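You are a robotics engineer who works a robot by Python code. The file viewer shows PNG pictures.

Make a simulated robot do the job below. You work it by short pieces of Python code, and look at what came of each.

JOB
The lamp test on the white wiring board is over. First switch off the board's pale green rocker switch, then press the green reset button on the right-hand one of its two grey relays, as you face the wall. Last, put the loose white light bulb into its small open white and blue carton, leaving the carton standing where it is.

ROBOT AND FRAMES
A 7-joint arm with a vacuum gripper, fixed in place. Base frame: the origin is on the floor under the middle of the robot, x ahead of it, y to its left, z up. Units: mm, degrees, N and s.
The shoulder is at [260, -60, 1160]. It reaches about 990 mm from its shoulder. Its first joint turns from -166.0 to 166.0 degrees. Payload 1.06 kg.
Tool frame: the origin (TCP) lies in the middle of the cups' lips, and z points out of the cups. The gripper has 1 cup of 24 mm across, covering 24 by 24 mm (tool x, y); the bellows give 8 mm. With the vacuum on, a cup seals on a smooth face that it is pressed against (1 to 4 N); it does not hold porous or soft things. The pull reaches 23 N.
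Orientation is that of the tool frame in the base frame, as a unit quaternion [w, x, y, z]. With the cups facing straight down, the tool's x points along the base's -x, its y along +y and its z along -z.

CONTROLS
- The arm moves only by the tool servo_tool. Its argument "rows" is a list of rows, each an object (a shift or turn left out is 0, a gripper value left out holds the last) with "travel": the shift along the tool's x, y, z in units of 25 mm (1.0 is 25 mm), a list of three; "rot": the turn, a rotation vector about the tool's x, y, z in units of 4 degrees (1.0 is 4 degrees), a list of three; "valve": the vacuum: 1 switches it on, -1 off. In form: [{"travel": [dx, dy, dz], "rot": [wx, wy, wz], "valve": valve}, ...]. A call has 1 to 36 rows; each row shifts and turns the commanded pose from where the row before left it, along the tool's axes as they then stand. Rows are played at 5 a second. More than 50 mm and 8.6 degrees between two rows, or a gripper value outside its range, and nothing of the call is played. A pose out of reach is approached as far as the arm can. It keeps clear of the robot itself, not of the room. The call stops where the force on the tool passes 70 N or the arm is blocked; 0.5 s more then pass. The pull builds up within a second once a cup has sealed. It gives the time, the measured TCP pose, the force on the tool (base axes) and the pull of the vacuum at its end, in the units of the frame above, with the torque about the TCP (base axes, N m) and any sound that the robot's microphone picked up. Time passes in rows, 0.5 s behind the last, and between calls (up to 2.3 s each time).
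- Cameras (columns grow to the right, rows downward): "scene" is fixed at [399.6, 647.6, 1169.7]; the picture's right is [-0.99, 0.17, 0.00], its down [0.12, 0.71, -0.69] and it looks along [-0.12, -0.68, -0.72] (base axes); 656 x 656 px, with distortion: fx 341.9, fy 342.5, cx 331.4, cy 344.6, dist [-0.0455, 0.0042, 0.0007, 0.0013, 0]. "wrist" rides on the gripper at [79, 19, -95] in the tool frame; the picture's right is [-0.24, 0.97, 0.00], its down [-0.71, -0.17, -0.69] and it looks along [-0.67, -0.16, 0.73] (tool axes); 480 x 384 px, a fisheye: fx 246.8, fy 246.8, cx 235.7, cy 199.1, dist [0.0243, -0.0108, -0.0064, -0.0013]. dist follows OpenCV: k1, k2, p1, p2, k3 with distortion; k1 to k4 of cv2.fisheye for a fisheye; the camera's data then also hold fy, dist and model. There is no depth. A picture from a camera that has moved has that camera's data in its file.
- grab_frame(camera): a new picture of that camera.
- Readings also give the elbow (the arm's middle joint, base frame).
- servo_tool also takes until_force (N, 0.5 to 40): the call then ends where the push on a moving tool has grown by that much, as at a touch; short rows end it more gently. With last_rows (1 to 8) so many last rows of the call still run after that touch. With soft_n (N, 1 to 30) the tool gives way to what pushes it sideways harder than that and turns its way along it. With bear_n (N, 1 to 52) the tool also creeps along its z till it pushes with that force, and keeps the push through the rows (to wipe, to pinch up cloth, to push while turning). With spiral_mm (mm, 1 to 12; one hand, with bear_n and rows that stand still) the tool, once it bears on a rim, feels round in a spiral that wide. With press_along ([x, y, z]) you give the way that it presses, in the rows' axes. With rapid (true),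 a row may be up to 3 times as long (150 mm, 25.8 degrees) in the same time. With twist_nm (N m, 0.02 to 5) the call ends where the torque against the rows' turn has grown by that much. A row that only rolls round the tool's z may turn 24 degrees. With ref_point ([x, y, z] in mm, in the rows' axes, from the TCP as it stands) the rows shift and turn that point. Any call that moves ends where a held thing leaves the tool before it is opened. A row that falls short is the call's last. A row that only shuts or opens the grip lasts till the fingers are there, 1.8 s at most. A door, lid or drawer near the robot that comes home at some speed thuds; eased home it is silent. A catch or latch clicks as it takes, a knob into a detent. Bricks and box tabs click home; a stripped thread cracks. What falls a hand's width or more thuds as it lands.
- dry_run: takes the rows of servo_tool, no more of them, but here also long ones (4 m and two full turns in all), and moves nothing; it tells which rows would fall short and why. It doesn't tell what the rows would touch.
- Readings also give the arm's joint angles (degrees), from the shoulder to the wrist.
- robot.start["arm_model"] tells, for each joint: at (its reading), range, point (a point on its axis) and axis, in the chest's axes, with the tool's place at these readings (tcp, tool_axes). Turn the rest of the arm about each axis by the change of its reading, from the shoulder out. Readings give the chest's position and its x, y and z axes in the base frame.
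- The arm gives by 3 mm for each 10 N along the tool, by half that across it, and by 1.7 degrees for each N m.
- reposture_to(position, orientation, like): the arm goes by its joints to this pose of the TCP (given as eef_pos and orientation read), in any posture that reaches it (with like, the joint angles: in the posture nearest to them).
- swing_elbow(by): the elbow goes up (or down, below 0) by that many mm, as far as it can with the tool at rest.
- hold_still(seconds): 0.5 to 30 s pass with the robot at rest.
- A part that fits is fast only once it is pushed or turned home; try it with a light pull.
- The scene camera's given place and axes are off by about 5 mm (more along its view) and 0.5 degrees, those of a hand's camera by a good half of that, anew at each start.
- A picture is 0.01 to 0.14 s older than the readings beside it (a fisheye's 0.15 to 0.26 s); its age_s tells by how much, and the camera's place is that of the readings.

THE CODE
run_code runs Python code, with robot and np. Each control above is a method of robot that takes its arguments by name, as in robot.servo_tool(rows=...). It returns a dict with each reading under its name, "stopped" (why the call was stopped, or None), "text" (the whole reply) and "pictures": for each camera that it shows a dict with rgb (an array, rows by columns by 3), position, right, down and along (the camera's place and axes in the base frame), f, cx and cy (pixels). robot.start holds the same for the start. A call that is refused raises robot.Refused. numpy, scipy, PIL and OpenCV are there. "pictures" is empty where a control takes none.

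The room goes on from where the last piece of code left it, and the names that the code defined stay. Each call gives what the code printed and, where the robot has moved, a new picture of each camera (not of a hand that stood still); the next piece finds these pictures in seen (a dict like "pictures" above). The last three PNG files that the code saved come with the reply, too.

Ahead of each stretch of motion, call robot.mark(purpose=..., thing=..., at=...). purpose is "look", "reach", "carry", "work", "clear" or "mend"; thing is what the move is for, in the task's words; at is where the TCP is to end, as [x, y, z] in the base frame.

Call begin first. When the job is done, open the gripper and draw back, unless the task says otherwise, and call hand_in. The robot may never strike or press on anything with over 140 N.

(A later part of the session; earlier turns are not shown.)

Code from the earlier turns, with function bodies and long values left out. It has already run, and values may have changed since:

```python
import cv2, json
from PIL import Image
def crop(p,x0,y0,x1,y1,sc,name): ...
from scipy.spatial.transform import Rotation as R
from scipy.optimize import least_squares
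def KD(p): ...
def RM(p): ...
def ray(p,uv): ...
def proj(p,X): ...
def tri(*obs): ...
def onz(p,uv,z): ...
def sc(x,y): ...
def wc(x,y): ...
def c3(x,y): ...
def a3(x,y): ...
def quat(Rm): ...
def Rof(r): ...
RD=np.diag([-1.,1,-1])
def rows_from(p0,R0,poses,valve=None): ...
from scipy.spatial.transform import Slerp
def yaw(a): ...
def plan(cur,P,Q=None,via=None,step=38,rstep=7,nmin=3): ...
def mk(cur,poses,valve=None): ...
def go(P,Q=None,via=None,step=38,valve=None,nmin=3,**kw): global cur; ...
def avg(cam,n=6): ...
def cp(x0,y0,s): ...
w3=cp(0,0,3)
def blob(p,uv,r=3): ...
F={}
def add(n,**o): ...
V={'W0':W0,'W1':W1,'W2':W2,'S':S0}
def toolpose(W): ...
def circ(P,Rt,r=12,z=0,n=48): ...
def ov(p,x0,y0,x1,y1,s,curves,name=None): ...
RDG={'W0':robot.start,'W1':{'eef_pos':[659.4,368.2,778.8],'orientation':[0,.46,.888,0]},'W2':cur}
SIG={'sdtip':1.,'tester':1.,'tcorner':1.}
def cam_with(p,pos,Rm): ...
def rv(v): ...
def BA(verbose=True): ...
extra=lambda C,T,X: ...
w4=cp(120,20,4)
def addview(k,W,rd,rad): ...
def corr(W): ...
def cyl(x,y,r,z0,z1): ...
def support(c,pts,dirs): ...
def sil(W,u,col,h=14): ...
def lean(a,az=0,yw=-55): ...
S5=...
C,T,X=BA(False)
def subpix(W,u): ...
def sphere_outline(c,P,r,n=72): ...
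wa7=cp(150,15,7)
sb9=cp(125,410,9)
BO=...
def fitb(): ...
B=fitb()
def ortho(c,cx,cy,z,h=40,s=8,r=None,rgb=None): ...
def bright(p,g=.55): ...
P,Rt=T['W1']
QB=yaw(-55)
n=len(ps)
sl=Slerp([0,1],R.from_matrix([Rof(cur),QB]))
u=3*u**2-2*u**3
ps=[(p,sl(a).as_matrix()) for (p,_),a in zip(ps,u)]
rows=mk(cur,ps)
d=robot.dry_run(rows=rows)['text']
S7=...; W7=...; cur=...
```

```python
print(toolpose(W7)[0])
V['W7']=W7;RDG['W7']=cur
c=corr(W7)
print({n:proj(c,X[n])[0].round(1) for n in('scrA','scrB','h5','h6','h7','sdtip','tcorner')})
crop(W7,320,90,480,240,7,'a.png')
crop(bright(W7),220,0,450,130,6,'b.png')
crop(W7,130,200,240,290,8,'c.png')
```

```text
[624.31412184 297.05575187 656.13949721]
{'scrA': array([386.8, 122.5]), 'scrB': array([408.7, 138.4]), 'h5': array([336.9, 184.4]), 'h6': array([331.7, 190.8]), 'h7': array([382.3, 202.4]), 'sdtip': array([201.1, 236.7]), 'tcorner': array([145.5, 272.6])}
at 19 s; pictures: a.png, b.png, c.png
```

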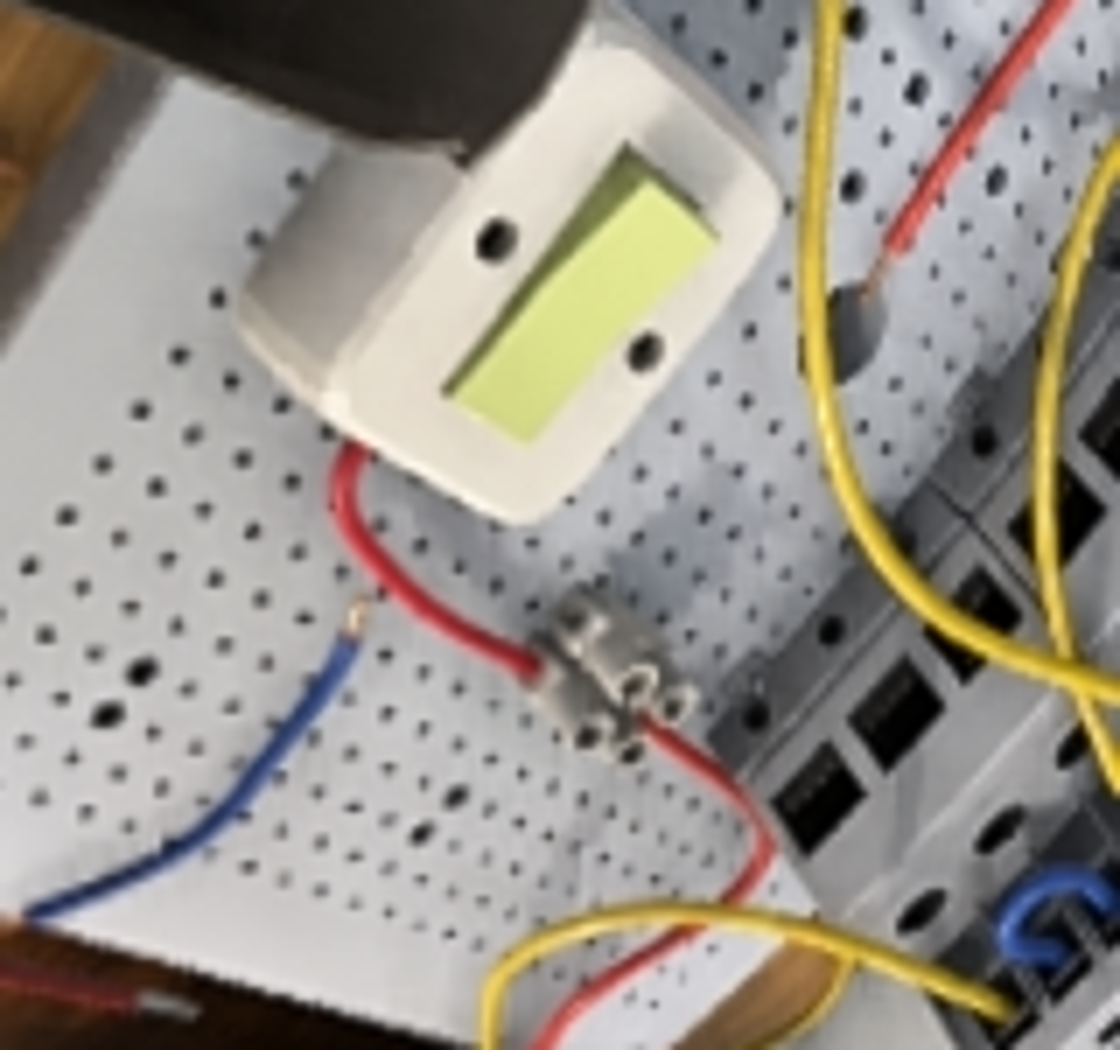

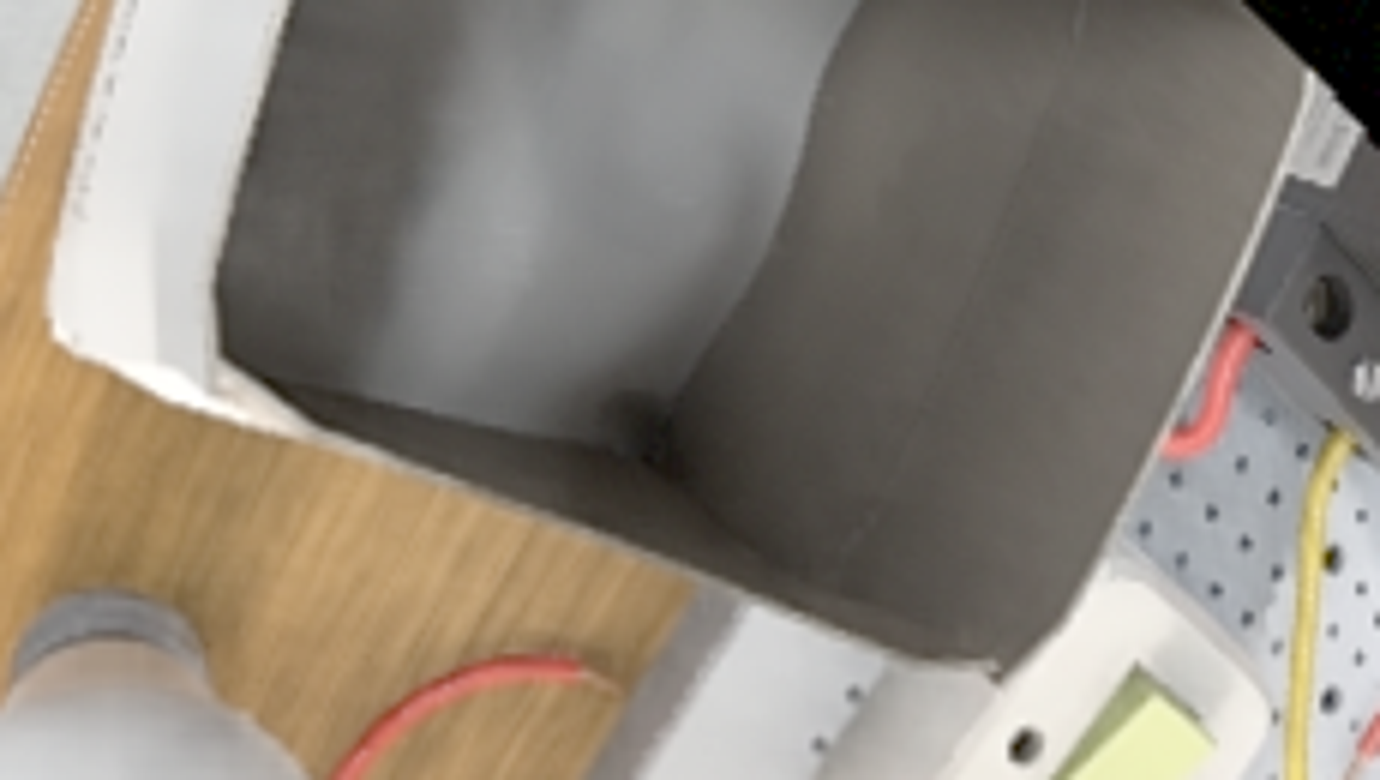

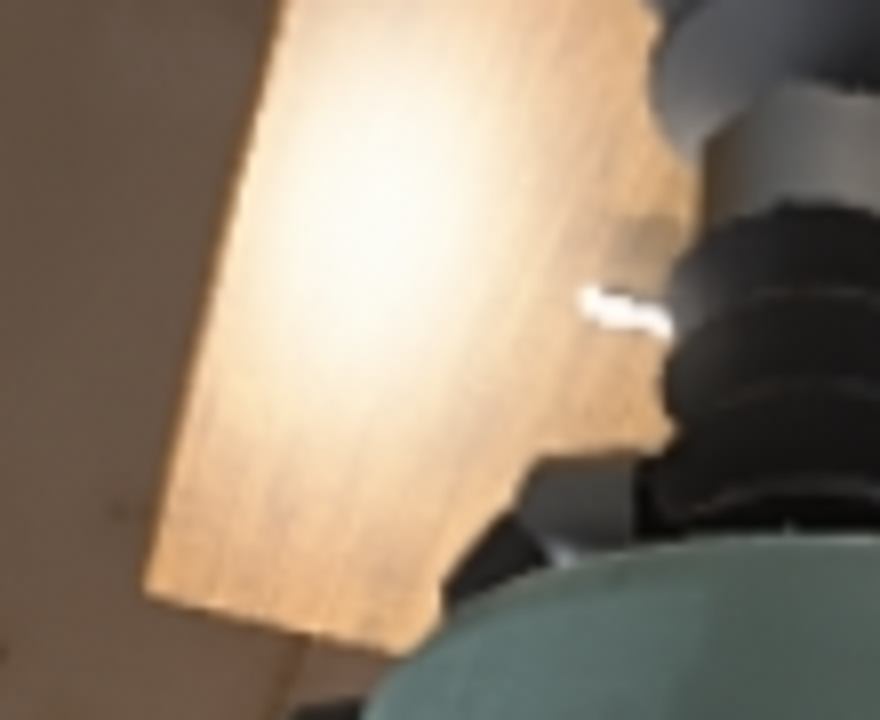

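```python
w7=cp(320,90,7);w7c=cp(130,200,8);w7a=cp(130,0,5);w7b=cp(220,0,6)
for n,u,r in [('scrA',(495,241),6),('scrB',(645,352),5),('h2',(851,186),3.3),('h3',(916,89),3.3),('h4',(996,180),3.3),('h5',(142,671),3.5),('h6',(107,715),3.5),('h7',(456,796),3)]: add(n,W7=(w7(*u),r))
add('sdtip',W7=(w7c(578,302),0));add('tcorner',W7=(w7c(144,593),0))
add('bscrew',W7=(w7a(792,1021),0),W2=(w3(462,564),0),S=(sb9(168,102),0),W3=(w4(127,832),0));SIG['bscrew']=.5
add('wire1',W7=(w7a(833,985),0),W2=(w3(469,537),0),W3=(w4(138,801),0),W1=(w3(706,500),0));SIG['wire1']=.7
add('wire2',W7=(w7a(938,559),0),W2=(w3(456,277),0),W3=(w4(97,402),0),W1=(wa7(640,676),0));SIG['wire2']=.5
C,T,X=BA(True)
BO['W7']=[w7a(*u) for u in [(350,762),(362,832),(395,888),(365,685),(410,622),(680,912),(725,850),(745,765),(700,638)]]
BO['W3']=[cp(0,0,5)(*u) for u in [(20,1116),(100,1135),(180,1115),(245,1055),(10,758)]]
B=fitb()
Image.fromarray(np.hstack([ortho(C[k],625,386,677.5,s=6,r=B[3]) for k in('W1','W7','S')])).save('a.png')
ov(C['W7'],130,0,350,220,5,[sphere_outline(C['W7'],B[:3],B[3])[0]],'b.png')
print('inner corner',tri((C['W7'],w7b(660,440)),(C['S'],sb9(235,545))))
print('rim corner',tri((C['W7'],w7b(1000,680)),(C['W1'],wa7(503,668)),(C['W2'],cp(0,0,6)(97,525))))
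```

```text
cost 51.54032096478915 232 mount [-0.66  1.69  3.33  0.06  0.21 -0.12] scene [1.32 0.59 5.66 0.14 0.92 0.11]
W0 [ 0.67  0.63  0.11 -0.04  0.01  0.04] [260.1 440.9 955.7]
W1 [-0.37 -0.38 -0.24  0.04  0.03 -0.13] [659.9 368.9 777.8]
W2 [ 0.11  0.75 -0.51 -0.03 -0.12  0.27] [755.5 333.5 663.6]
W3 [ 0.91 -0.41  2.08  0.    0.   -0.11] [745.3 332.5 613.1]
W5 [-0.52 -0.43  0.46 -0.02  0.02 -0.03] [924.6 313.8 667.7]
W7 [-1.74 -0.28 -0.63 -0.07  0.05 -0.02] [622.6 296.8 655.5]
scrA [728.5 354.5 592.3] [0.5 0.7 1.1] [0.3, 0.1, 0.1, 0.1, 0.1]
scrB [758.6 354.3 592.2] [0.5 0.7 1.1] [0.2, 0.1, 0.1, 0.0, 0.1]
h1 [778.7 407.9 569.9] [0.6 0.7 1.2] [0.1, 0.1, 0.3, 0.1]
h2 [796.6 390.3 570. ] [0.6 0.7 1.2] [0.0, 0.1, 0.1, 0.0, 0.1]
h3 [796.4 408.1 569.9] [0.6 0.7 1.2] [0.1, 0.1, 0.2, 0.2, 0.2]
h4 [823.1 408.5 569.9] [0.7 0.7 1.2] [0.1, 0.1, 0.0, 0.1, 0.1]
h5 [744.8 273.9 570. ] [0.5 0.9 1.2] [0.1, 0.3, 0.2, 0.1, 0.1]
h6 [745.  264.8 570. ] [0.5 0.9 1.2] [0.3, 0.1, 0.1, 0.1, 0.3]
h7 [816.  275.  569.9] [0.6 0.9 1.2] [0.1, 0.3, 0.1, 0.2, 0.1, 0.1]
t0 [904.9 317.2 644.5] [0.7 0.9 1.1] [0.1, 0.0, 0.1, 0.0]
t1 [904.5 330.4 644.6] [0.7 0.8 1.1] [0.0, 0.0, 0.1, 0.0]
t2 [904.2 343.7 644.6] [0.7 0.8 1.1] [0.1, 0.1, 0.1, 0.1]
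t3 [903.9 356.8 644.5] [0.7 0.8 1.1] [0.1, 0.1, 0.1, 0.1]
t4 [903.3 378.3 644.6] [0.7 0.8 1.1] [0.0, 0.0, 0.0]
t5 [903.1 391.5 644.5] [0.9 0.8 1.1] [0.0, 0.0]
t6 [902.8 404.8 644.5] [0.9 0.8 1.1] [0.1, 0.1]
t7 [902.5 418.  644.5] [0.9 0.8 1.1] [0.1, 0.0]
sdtip [644.  142.  565.6] [1.  2.4 2.3] [0.5, 1.9, 0.4, 0.2, 0.7]
tester [674.6 198.4 564.2] [1.  2.3 2.6] [0.6, 0.7, 0.5, 0.4]
tcorner [588.6   1.8 557.3] [1.3 3.6 2.7] [1.7, 1.2, 0.4, 0.4, 0.5]
c1 [735.7 338.7 599.8] [0.6 1.1 1.8] [0.3, 0.5, 0.5, 0.2]
c2 [750.8 337.4 597.3] [0.7 1.1 1.9] [0.2, 0.2, 0.0, 0.1]
c3 [736.  372.7 594.1] [0.6 0.9 2. ] [0.4, 0.2, 0.3, 0.4]
c4 [751.7 371.9 591.7] [0.8 0.9 2.3] [0.6, 0.3, 1.1, 0.2]
green [920.7 322.2 651.2] [1.  1.  1.4] [0.5, 0.2, 0.0]
red [926.3 336.9 653.2] [1.  1.  1.4] [0.1, 0.0, 0.0]
bscrew [707.2 232.7 570.8] [0.6 1.2 1.4] [0.2, 0.4, 0.3, 0.3]
wire1 [708.2 247.  573.1] [0.6 1.3 1.6] [0.6, 0.4, 0.4, 0.5]
wire2 [685.  326.9 560.7] [0.5 0.8 1.4] [0.5, 0.2, 0.1, 0.4]
bulb [625.3 300.1 621.8  23.5] 0.5443771760522799
inner corner (array([652.7, 364.1, 616. ]), [0.4, 0.4])
rim corner (array([649.8, 366.8, 678.1]), [0.1, 0.0, 0.1])
at 19 s; pictures: a.png, b.png
```

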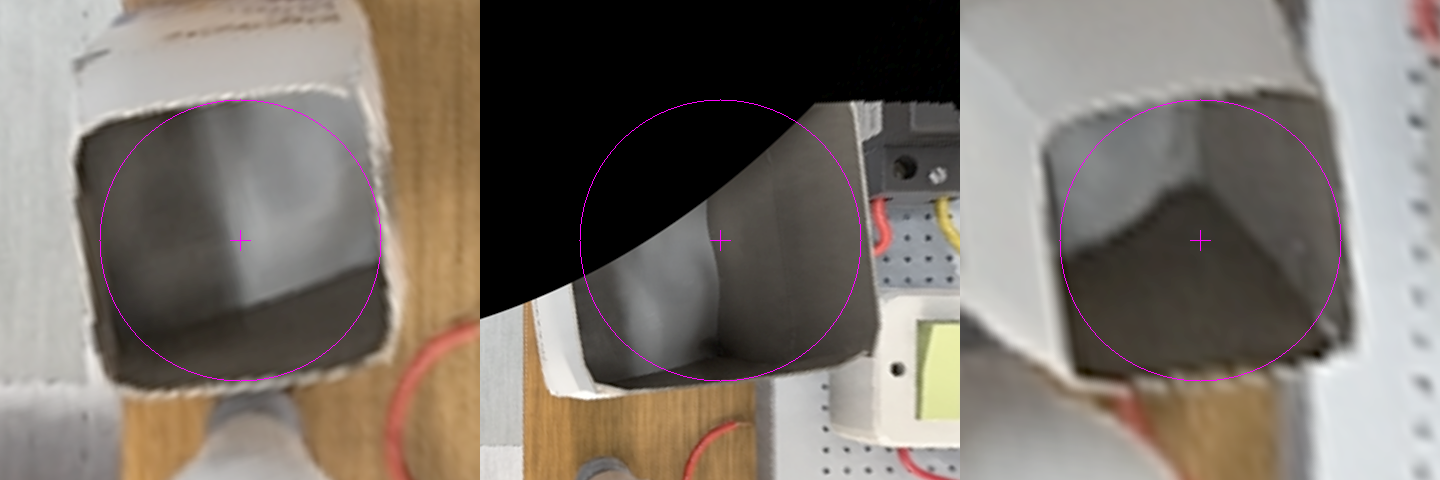

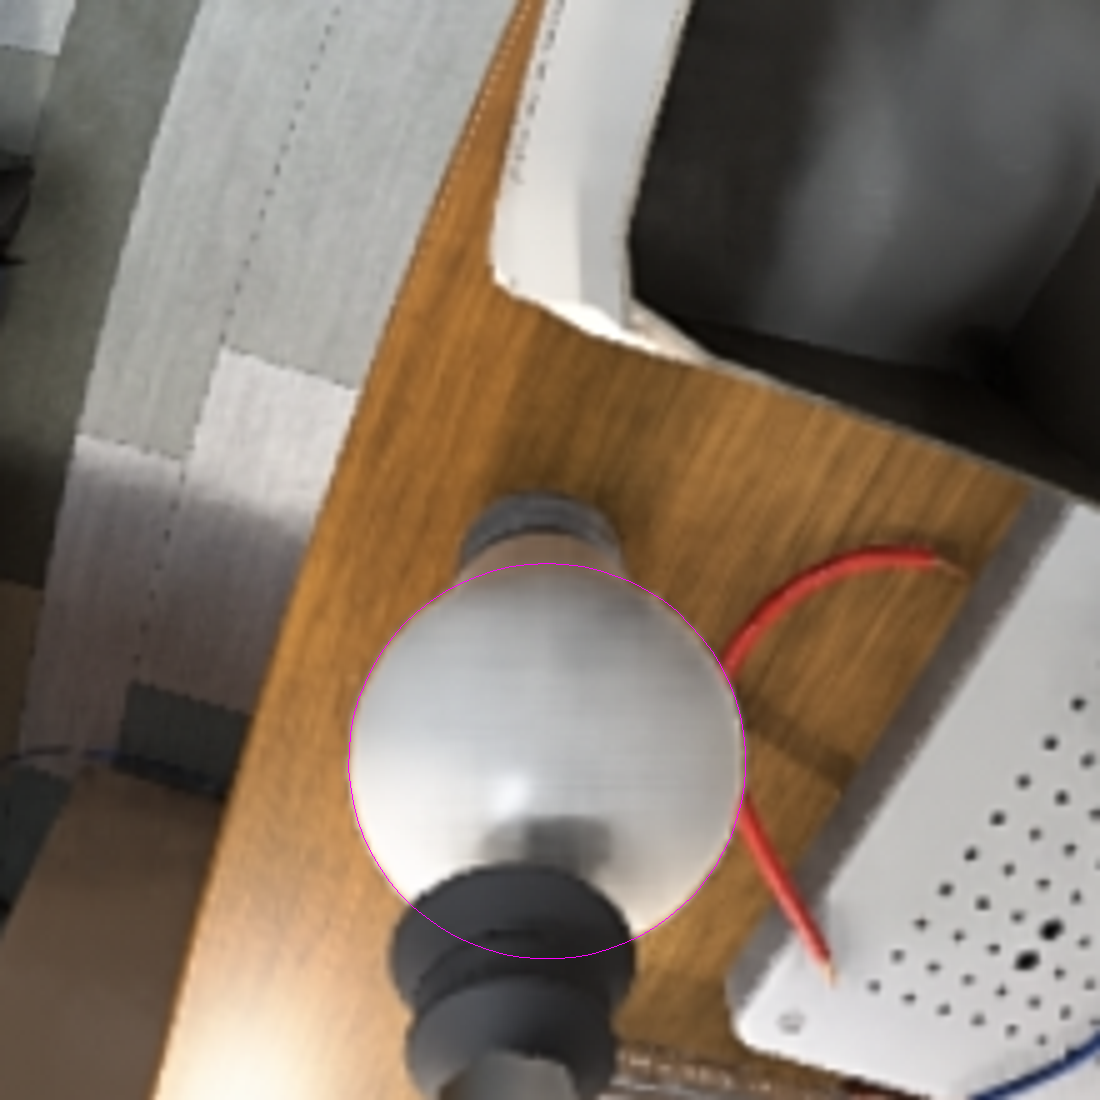

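```python
robot.mark(purpose='reach',thing='loose white light bulb',at=[625.3,300.1,644])
P,Rt=T['W7'];print(R.from_matrix(Rt@RD.T).as_euler('zyx',degrees=True))
d=np.array([2.5,3.2,0])
ps=[(P+d*.6+[0,0,-2],QB),(P+d+[0,0,-4],QB)]+[(P+d+[0,0,-4-1.7*i],QB) for i in range(1,11)]
rows=rows_from(P,Rt,ps)
for r in rows[2:]: r['valve']=1
cur=robot.servo_tool(rows=rows,until_force=2.5);print(cur['text'])
W8=avg('wrist',3);crop(W8,160,90,320,250,6,'a.png')
```

```text
[-54.62937394  -0.21923132   0.08816643]
time_s: 21.3
eef_pos: [626.4, 300.6, 645.3]
orientation: [0.001, 0.462, 0.887, 0.001]
wrist_force: [0.1, 0.4, 1.2]
moment: [0.02, 0.01, 0.05]
pull: 22.9
joint angles: [-53.5, 79.3, -1.7, 90.6, 8.9, 10.0, 99.5]
elbow: [503.3, 271.0, 1198.7]
joints allow a turn about the tool's z of: [110.0, -360.0]
chest position: [261.4, 0.6, 1158.9]
chest axes: [[1.0, 0.0, -0.0009], [0.0, 1.0, -0.0005], [0.0009, 0.0005, 1.0]]
stopped in row 8: the force on the tool changed by as much as was asked; the commanded pose now lies on the row's line, as far along as the tool got
taken
at 21 s; pictures: scene, wrist, a.png
```

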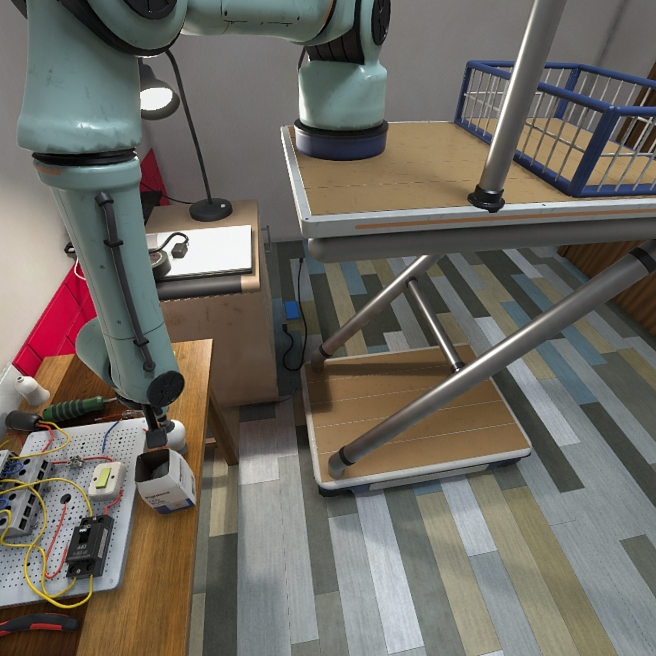

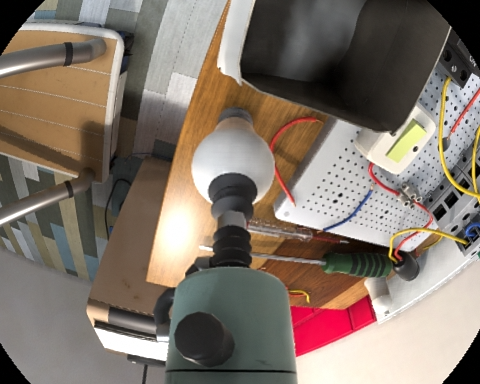

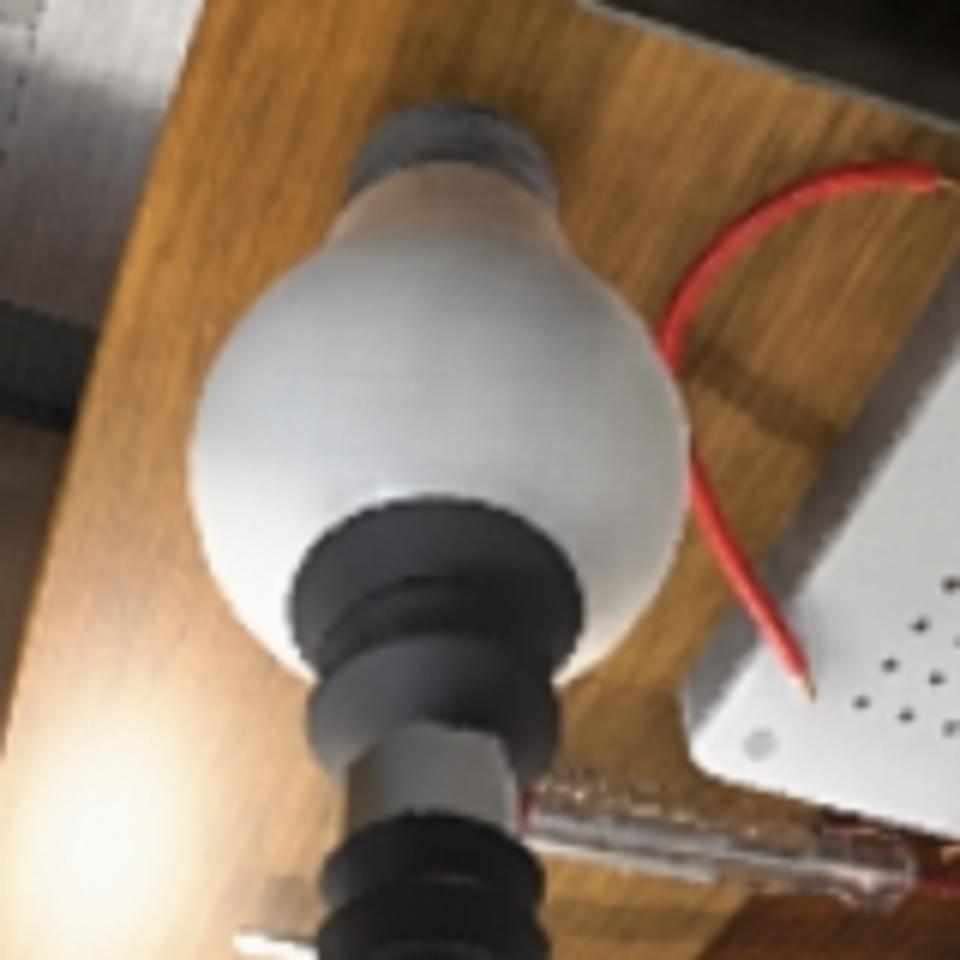

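```python
robot.mark(purpose='carry',thing='loose white light bulb',at=[624.5,386.5,703])
ps=plan(cur,[625,386.8,750],QB,via=[[626,300,750],[626,295,835],[625,392,830],[625,386.8,800]],step=28)
print(np.array([p for p,_ in ps]).round())
ok=all((p[2]-88>690) or p[1]<328 or abs(p[1]-386.5)<4 for p,_ in ps);print(ok)
rows=mk(cur,ps,1);d=robot.dry_run(rows=rows)['text'];print(d)
if ok and 'every row' in d:
    cur=robot.servo_tool(rows=rows);print(cur['text'])
    W9=avg('wrist');S9=avg('scene')
    crop(W9,160,60,320,220,6,'a.png');crop(S9,95,400,215,530,8,'b.png')
```

```text
[[626. 301. 649.]
 [626. 301. 658.]
 [626. 300. 673.]
 [626. 301. 692.]
 [626. 302. 714.]
 [626. 305. 738.]
 [626. 311. 763.]
 [626. 322. 787.]
 [626. 340. 804.]
 [625. 364. 808.]
 [625. 381. 795.]
 [625. 386. 777.]
 [625. 387. 763.]
 [625. 387. 753.]
 [625. 387. 750.]]
True
every row is in reach
time_s: 24.8
eef_pos: [625.0, 387.0, 749.1]
orientation: [0.003, 0.461, 0.887, -0.002]
wrist_force: [0.7, 0.0, -0.8]
moment: [-0.01, -0.01, 0.01]
pull: 23.0
joint angles: [-60.3, 69.1, -3.7, 88.1, 7.9, 23.2, 106.7]
elbow: [460.0, 287.1, 1269.4]
joints allow a turn about the tool's z of: [100.0, -340.0]
chest position: [261.4, 0.7, 1158.9]
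chest axes: [[1.0, 0.0, -0.0009], [0.0, 1.0, -0.0006], [0.0009, 0.0006, 1.0]]
taken
taken
at 25 s; pictures: scene, wrist, a.png, b.png
```

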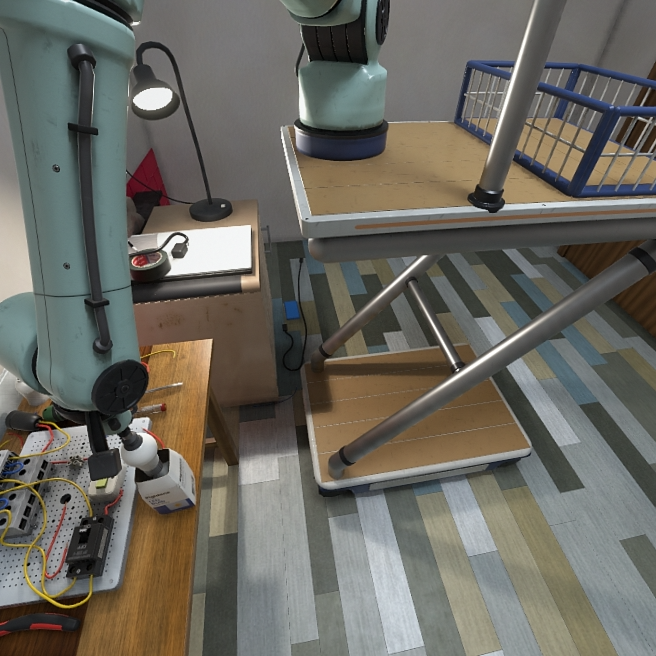

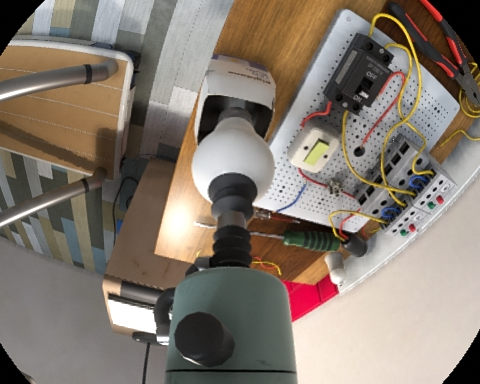

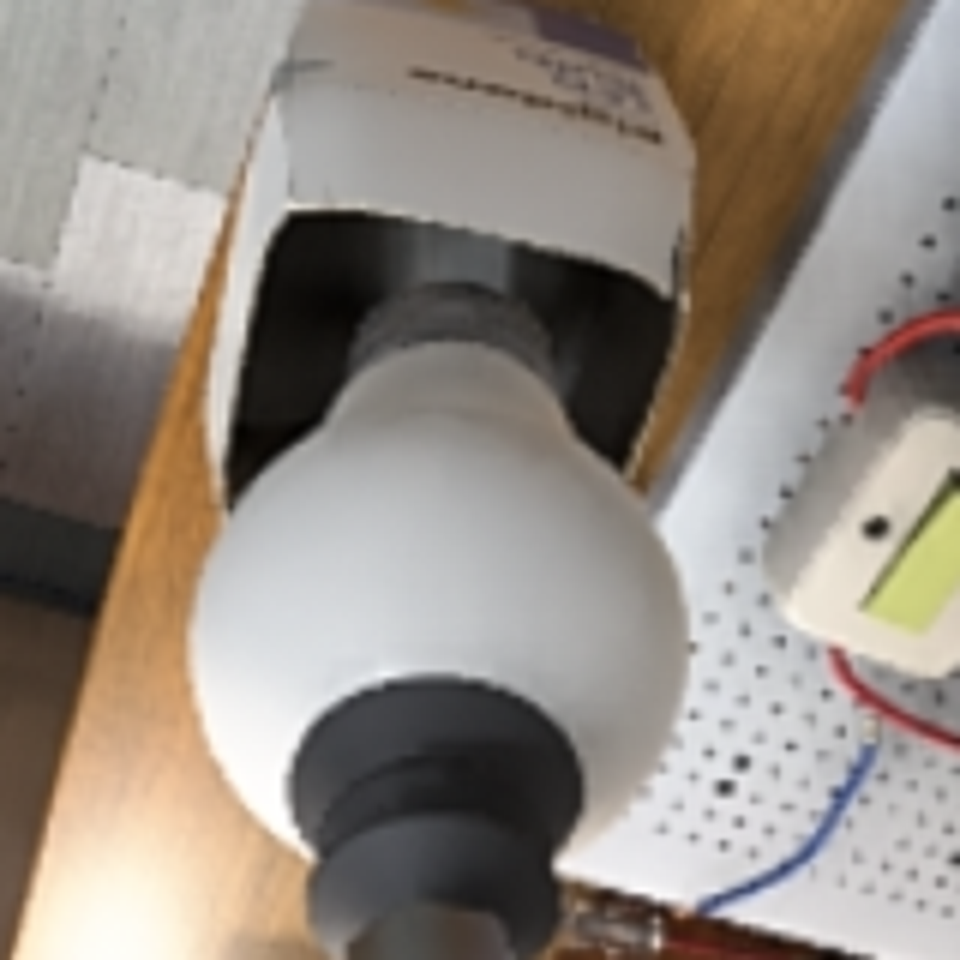

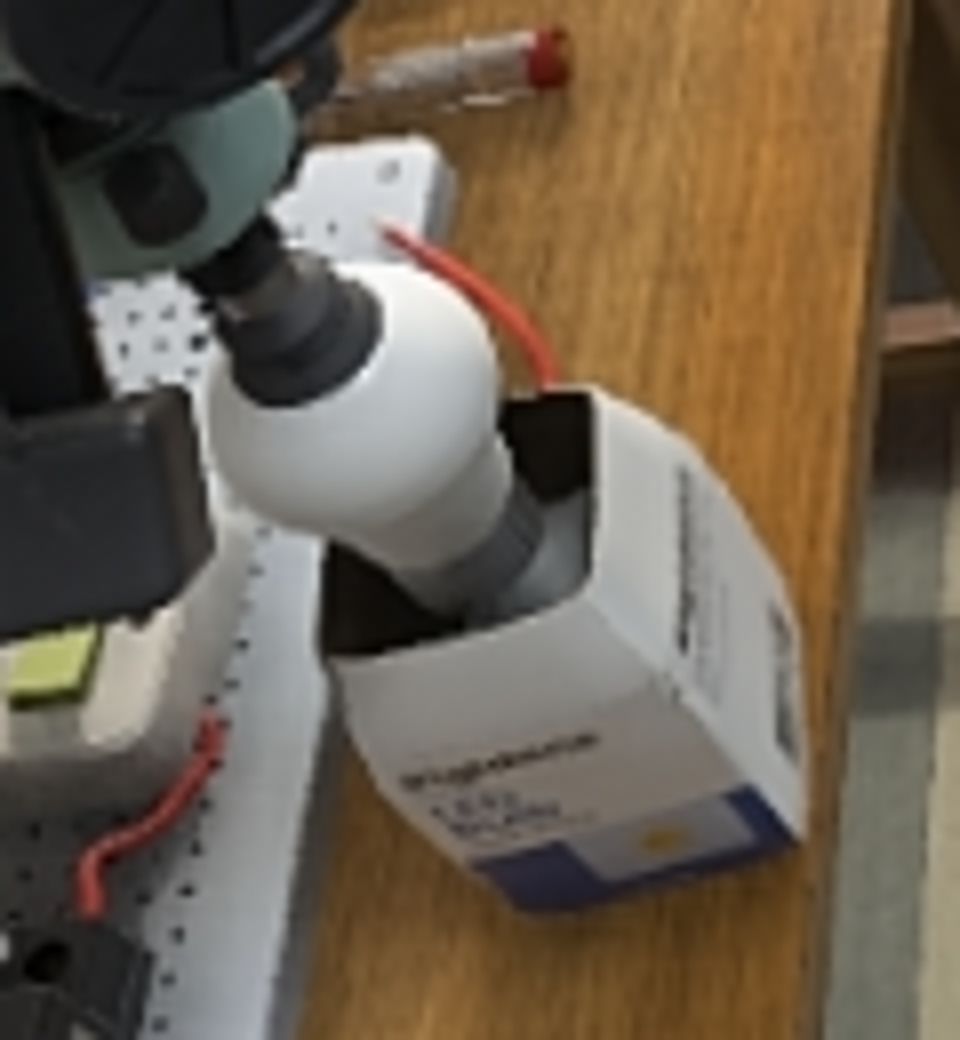

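```python
addview('W9',W9,cur,dict(scrA=3,scrB=3,h1=1.5,h2=1.5,h3=1.5,h4=1.5,h5=1.5,h6=1.5,t0=3,t1=3,t2=3,t3=3,t4=3,t5=3,t6=3,t7=3))
w9=cp(160,60,6);s9=cp(95,400,8)
C,T,X=BA(False)
print({n:round(float(np.linalg.norm(proj(C['W9'],X[n])[0]-F[n]['W9'])),1) for n in F if 'W9' in F[n]})
B=fitb();BO0=BO
BO={'W9':[w9(*u) for u in [(189,640),(200,722),(238,800),(295,853),(205,560),(255,480),(570,855),(632,803),(677,725),(691,645),(678,570),(625,485)]],
    'S':[s9(*u) for u in [(498,385),(485,325),(445,282),(285,527),(232,488),(210,440)]]}
B9=fitb()
print('in tool',T['W9'][1].T@(B9[:3]-T['W9'][0]))
Image.fromarray(np.vstack([np.hstack([ortho(C[k],B9[0],B9[1],678,h=35,s=8,r=B[3]) for k in ks]) for ks in(('W1','W9'),('W7','S'))])).save('a.png')
```

```text
scrA [305.1 147.4] [0.5 0.1]
scrB [324.8 156. ] [0.3 0.1]
h1 [354. 120.] [0.2 0.2]
h2 [356.5 136.1] [0.2 0.1]
h3 [363.8 125.5] [ 0.2 -0. ]
h4 [377.5 133.4] [ 0.4 -0. ]
h5 [282.7 186.5] [0.6 0.1]
h6 [279.8 190.8] [ 0.5 -0.1]
t0 [393.8 230.6] [ 0.4 -0.2]
t1 [399.7 225. ] [ 0.4 -0.2]
t2 [405.7 219.1] [ 0.2 -0.1]
t3 [411.7 213. ] [ 0.2 -0.1]
t4 [421.7 202.7] [ 0.4 -0.3]
t5 [427.9 196.1] [ 0.2 -0.2]
t6 [434.1 189.2] [ 0.2 -0.2]
t7 [440.2 182.2] [ 0.3 -0.3]
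cost 54.23528520520531 270 mount [-0.59  1.75  3.21  0.07  0.22 -0.1 ] scene [1.3  0.52 5.52 0.14 0.91 0.11]
W0 [ 0.74  0.65  0.08 -0.04  0.01  0.05] [260.2 440.9 955.7]
W1 [-0.21 -0.43 -0.35  0.04  0.03 -0.11] [660.1 368.9 777.7]
W2 [ 0.2   0.7  -0.57 -0.04 -0.12  0.3 ] [755.6 333.5 663.6]
W3 [ 1.02 -0.46  2.08  0.    0.01 -0.09] [745.4 332.5 613.1]
W5 [-0.52 -0.42  0.45 -0.02  0.02 -0.03] [924.6 313.8 667.7]
W7 [-1.53 -0.25 -0.61 -0.07  0.05 -0.02] [622.8 296.8 655.5]
W9 [-0.31 -0.14 -0.13  0.   -0.03 -0.05] [624.3 387.4 749.6]
{'scrA': 0.1, 'scrB': 0.1, 'h1': 0.2, 'h2': 0.1, 'h3': 0.1, 'h4': 0.1, 'h5': 0.1, 'h6': 0.1, 't0': 0.1, 't1': 0.1, 't2': 0.1, 't3': 0.1, 't4': 0.2, 't5': 0.1, 't6': 0.0, 't7': 0.1}
bulb [625.5 300.2 622.   23.5] 0.5470882887414473
bulb [720.  126.5 346.2 102.3] 6.418282492625679
in tool [-266.12564706  -71.00046234  405.08541203]
at 25 s; pictures: a.png
```

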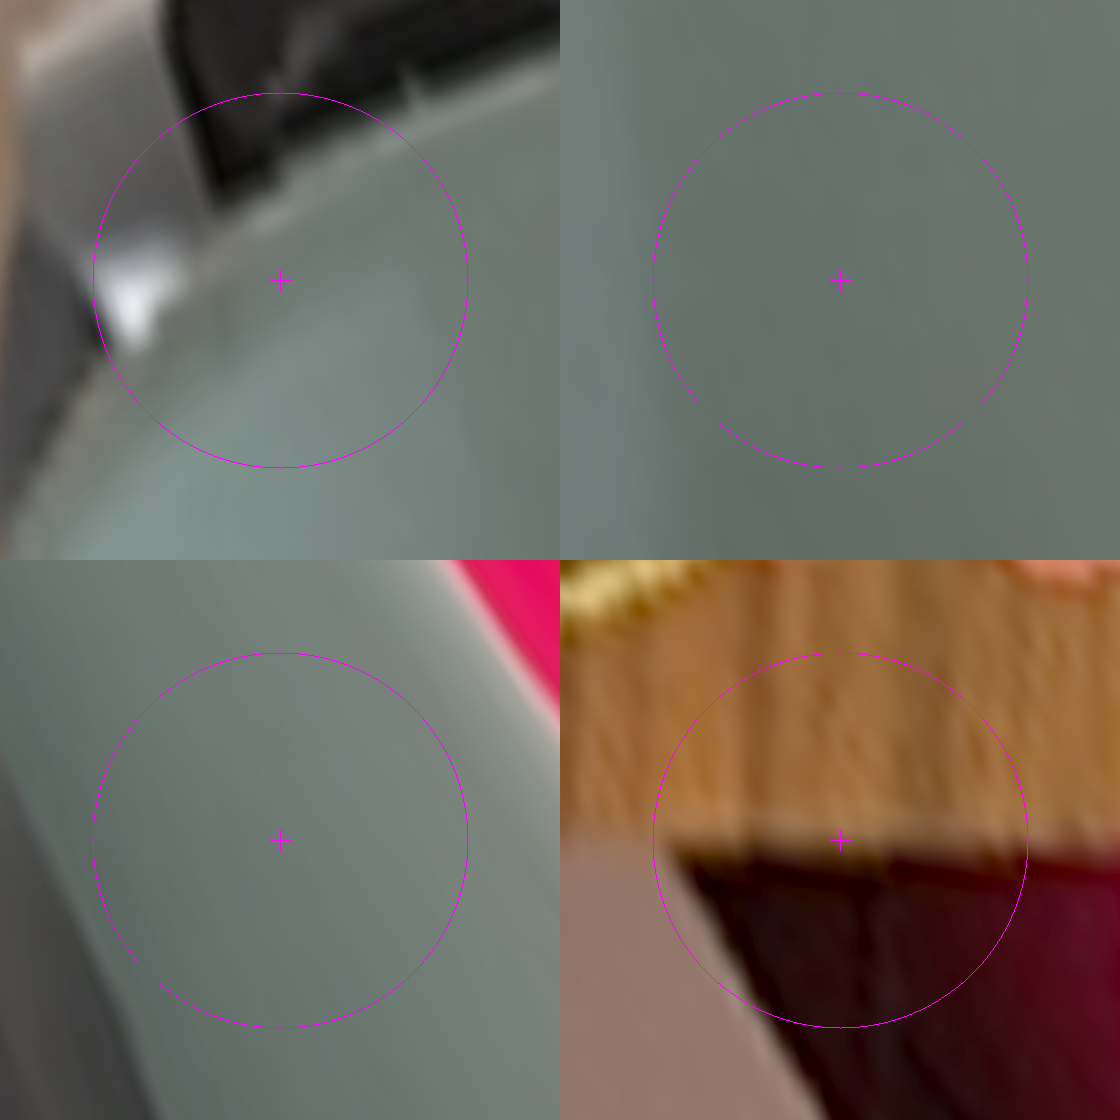

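```python
def fitb2(BO,x0,r=None):
    def r_(q):
        o=[]
        for c,us in BO:
            for u in us:
                a,d=ray(c,u);o.append((np.linalg.norm(np.cross(q[:3]-a,d))-q[3])*300/np.linalg.norm(q[:3]-a))
        if r: o.append((q[3]-r)*20)
        return o
    so=least_squares(r_,x0);print('bulb',so.x.round(1),np.std(so.fun));return so.x
B9=fitb2([(C[k],u) for k,u in BO.items()],[625,387,726,23.5])
print('in tool',T['W9'][1].T@(B9[:3]-T['W9'][0]))
print(tri((C['W9'],w9(287,208)),(C['S'],s9(585,597)),(C['W1'],wa7(172,235))),tri((C['W9'],w9(672,298)),(C['S'],s9(326,660))))
Image.fromarray(np.vstack([np.hstack([ortho(C[k],B9[0],B9[1],678.5,h=35,s=8,r=B[3]) for k in ks]) for ks in(('W1','W9'),('W7','S'))])).save('a.png')
```

```text
bulb [624.4 387.4 729.3  23.1] 0.30345023980055585
in tool [ 0.10293904  0.03656752 20.36883344]
(array([598.9, 404.4, 677.4]), [0.3, 0.9, 0.7]) (array([644.4, 410.6, 678. ]), [0.5, 0.5])
at 25 s; pictures: a.png
```

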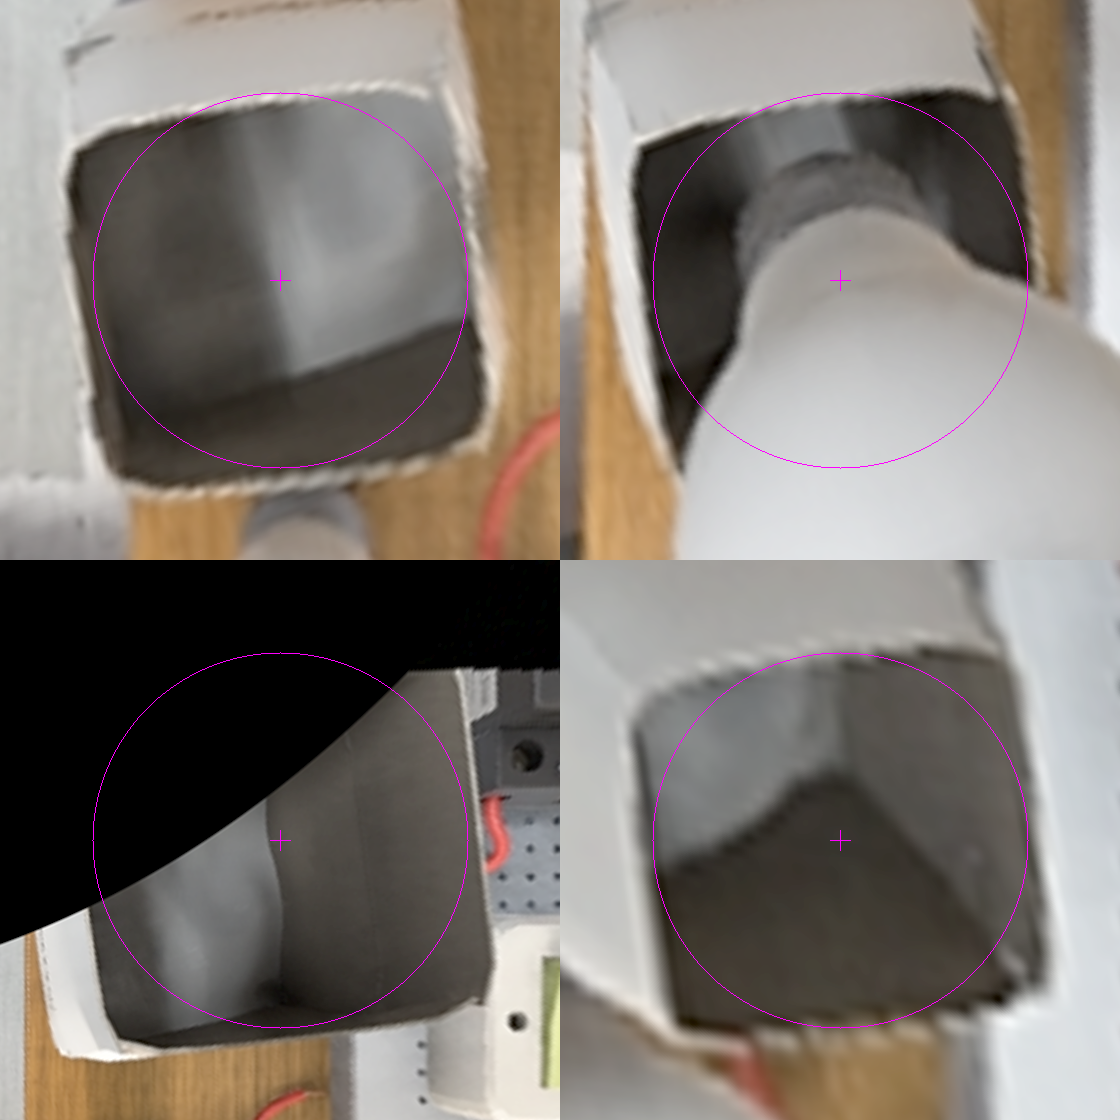

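```python
robot.mark(purpose='carry',thing='loose white light bulb',at=[624.5,386.2,700])
P,Rt=T['W9'];d=np.array([0.1,-1.2,0])
ps=[(P+d*min(1,i/3)+[0,0,-4.8*i],QB) for i in range(1,8)]
z=ps[-1][0];ps+=[(z+[0,0,-2.0*i],QB) for i in range(1,27)]
cur=robot.servo_tool(rows=rows_from(P,Rt,ps,1),until_force=2.2);print(cur['text'])
W10=avg('wrist');S10=avg('scene')
crop(W10,160,80,320,240,6,'a.png');crop(S10,95,400,215,530,8,'b.png')
```

```text
time_s: 28.1
eef_pos: [623.9, 386.2, 706.5]
orientation: [-0.004, 0.461, 0.887, 0.0]
wrist_force: [0.4, 0.6, -0.3]
moment: [-0.02, 0.01, 0.01]
pull: 23.3
joint angles: [-59.3, 74.5, -2.7, 84.3, 8.0, 21.4, 106.1]
elbow: [468.2, 289.4, 1232.4]
joints allow a turn about the tool's z of: [100.0, -340.0]
chest position: [261.4, 0.7, 1158.9]
chest axes: [[1.0, 0.0, -0.0009], [0.0, 1.0, -0.0006], [0.0009, 0.0006, 1.0]]
stopped in row 14: the force on the tool changed by as much as was asked; the commanded pose now lies on the row's line, as far along as the tool got
taken
taken
at 28 s; pictures: scene, wrist, a.png, b.png
```

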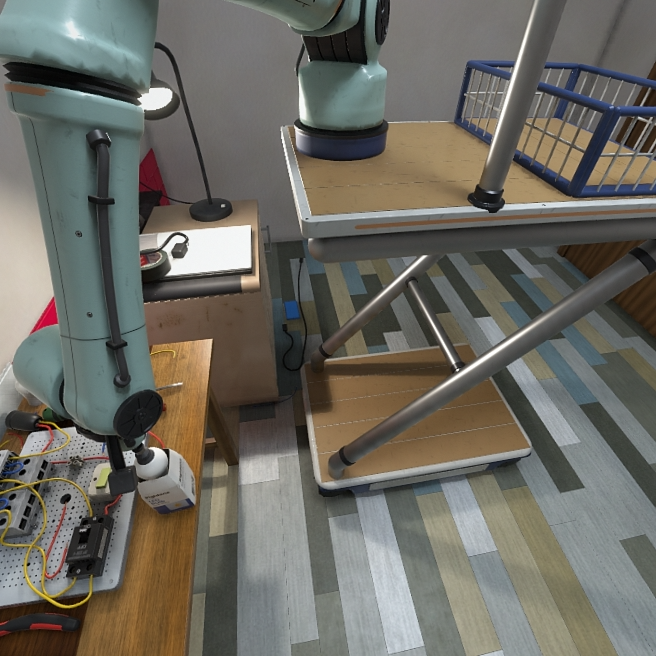

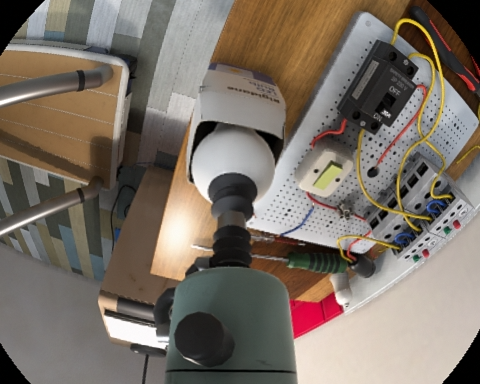

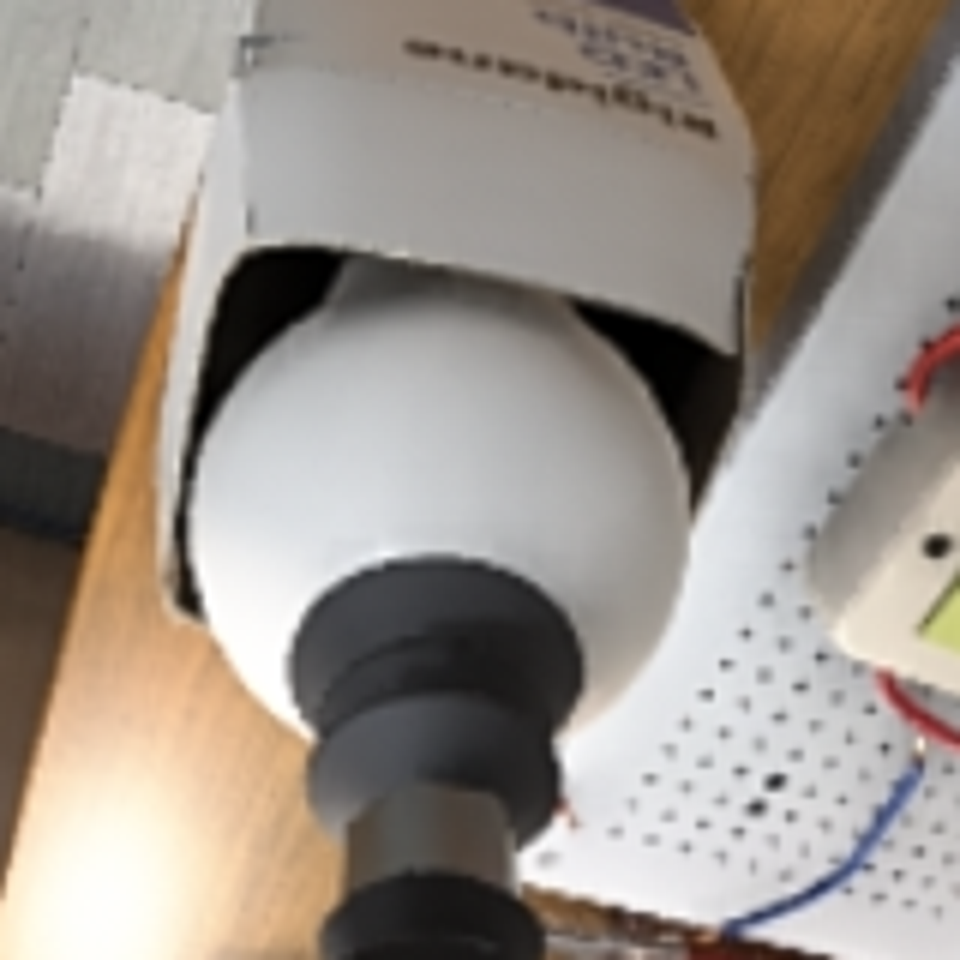

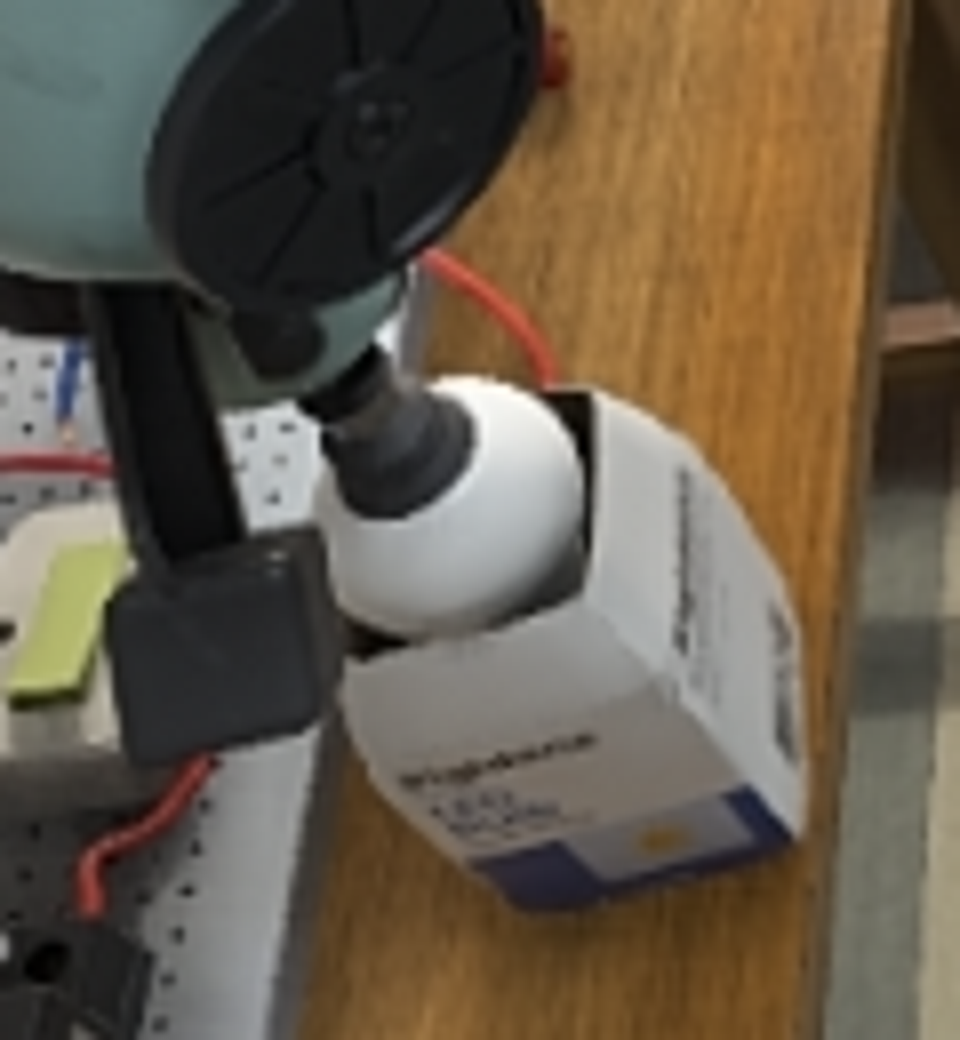

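```python
g=lambda p:cv2.cvtColor(p['rgb'],cv2.COLOR_RGB2GRAY).astype(np.float32)
def ecc(a,b,x0,y0,x1,y1):
    M=np.eye(2,3,dtype=np.float32);cc_,M=cv2.findTransformECC(g(a)[y0:y1,x0:x1],g(b)[y0:y1,x0:x1],M,cv2.MOTION_TRANSLATION,(3,100,1e-6),None,3);return round(cc_,3),M[:,2].round(2)
print('carton low',ecc(S7,S10,150,490,200,520),'carton top',ecc(S9,S10,169,442,192,470))
ims=[]
for k in('W1','W7'):
    ims.append(np.hstack([ortho(bright(C[k],.7),624.4,386.3,z,h=35,s=5,r=11) for z in(600,610,619,628)]))
Image.fromarray(np.vstack(ims)).save('a.png')
# floor/wall boundary on the -y and +x walls
def onplane(c,u,p0,n):
    a,d=ray(c,u);return (a+d*np.dot(np.array(p0)-a,n)/np.dot(d,n)).round(1)
th=np.radians(6.5);nx=np.array([np.cos(th),np.sin(th),0]);ny=np.array([-np.sin(th),np.cos(th),0]);p0=[652.7,364.1,616]
print([onplane(C['S'],sb9(*u),p0,ny) for u in[(270,532),(320,492),(385,460)]])
print([onplane(C['W7'],w7b(*u),p0,nx) for u in[(700,360),(780,220),(820,90),(860,5)]])
```

```text
carton low (0.995, array([-0.19, -0.  ], dtype=float32)) carton top (0.998, array([-0.02,  0.01], dtype=float32))
[array([646.3, 363.4, 618.1]), array([633.8, 361.9, 628.3]), array([620.3, 360.4, 634.3])]
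[array([651.7, 372.7, 616.5]), array([650. , 387.6, 620.3]), array([648.5, 400.6, 617.7]), array([647.5, 409.7, 618.8])]
at 28 s; pictures: a.png
```

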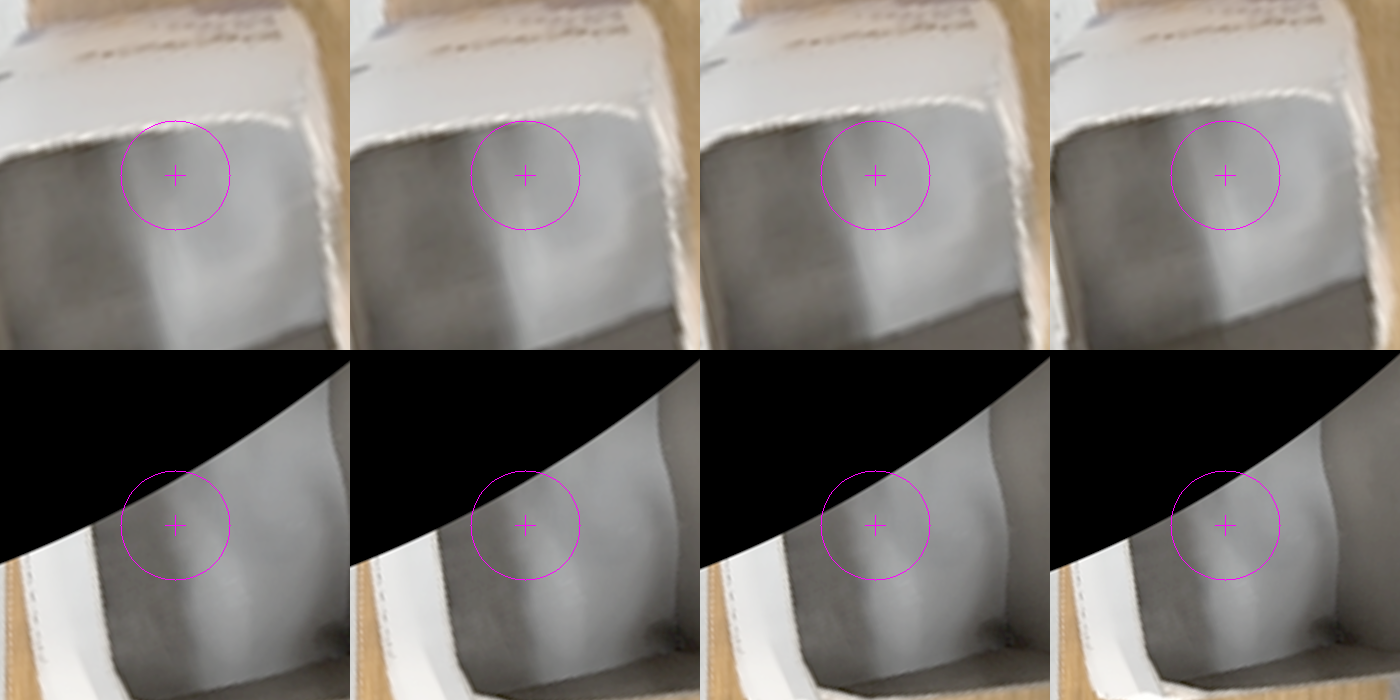

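```python
cur=robot.hold_still(seconds=1.0);print(cur['text'])
```

```text
time_s: 29.1
eef_pos: [623.9, 386.2, 706.5]
orientation: [-0.003, 0.461, 0.887, 0.001]
wrist_force: [0.4, -0.3, 0.0]
mean force: [-0.16, -0.1, 0.0]
moment: [0.01, 0.01, -0.01]
pull: 22.7
joint angles: [-59.3, 74.5, -2.7, 84.3, 8.1, 21.4, 106.1]
elbow: [468.2, 289.4, 1232.4]
chest position: [261.4, 0.6, 1158.9]
chest axes: [[1.0, 0.0, -0.0009], [0.0, 1.0, -0.0006], [0.0009, 0.0006, 1.0]]
at 29 s; pictures: scene, wrist
```

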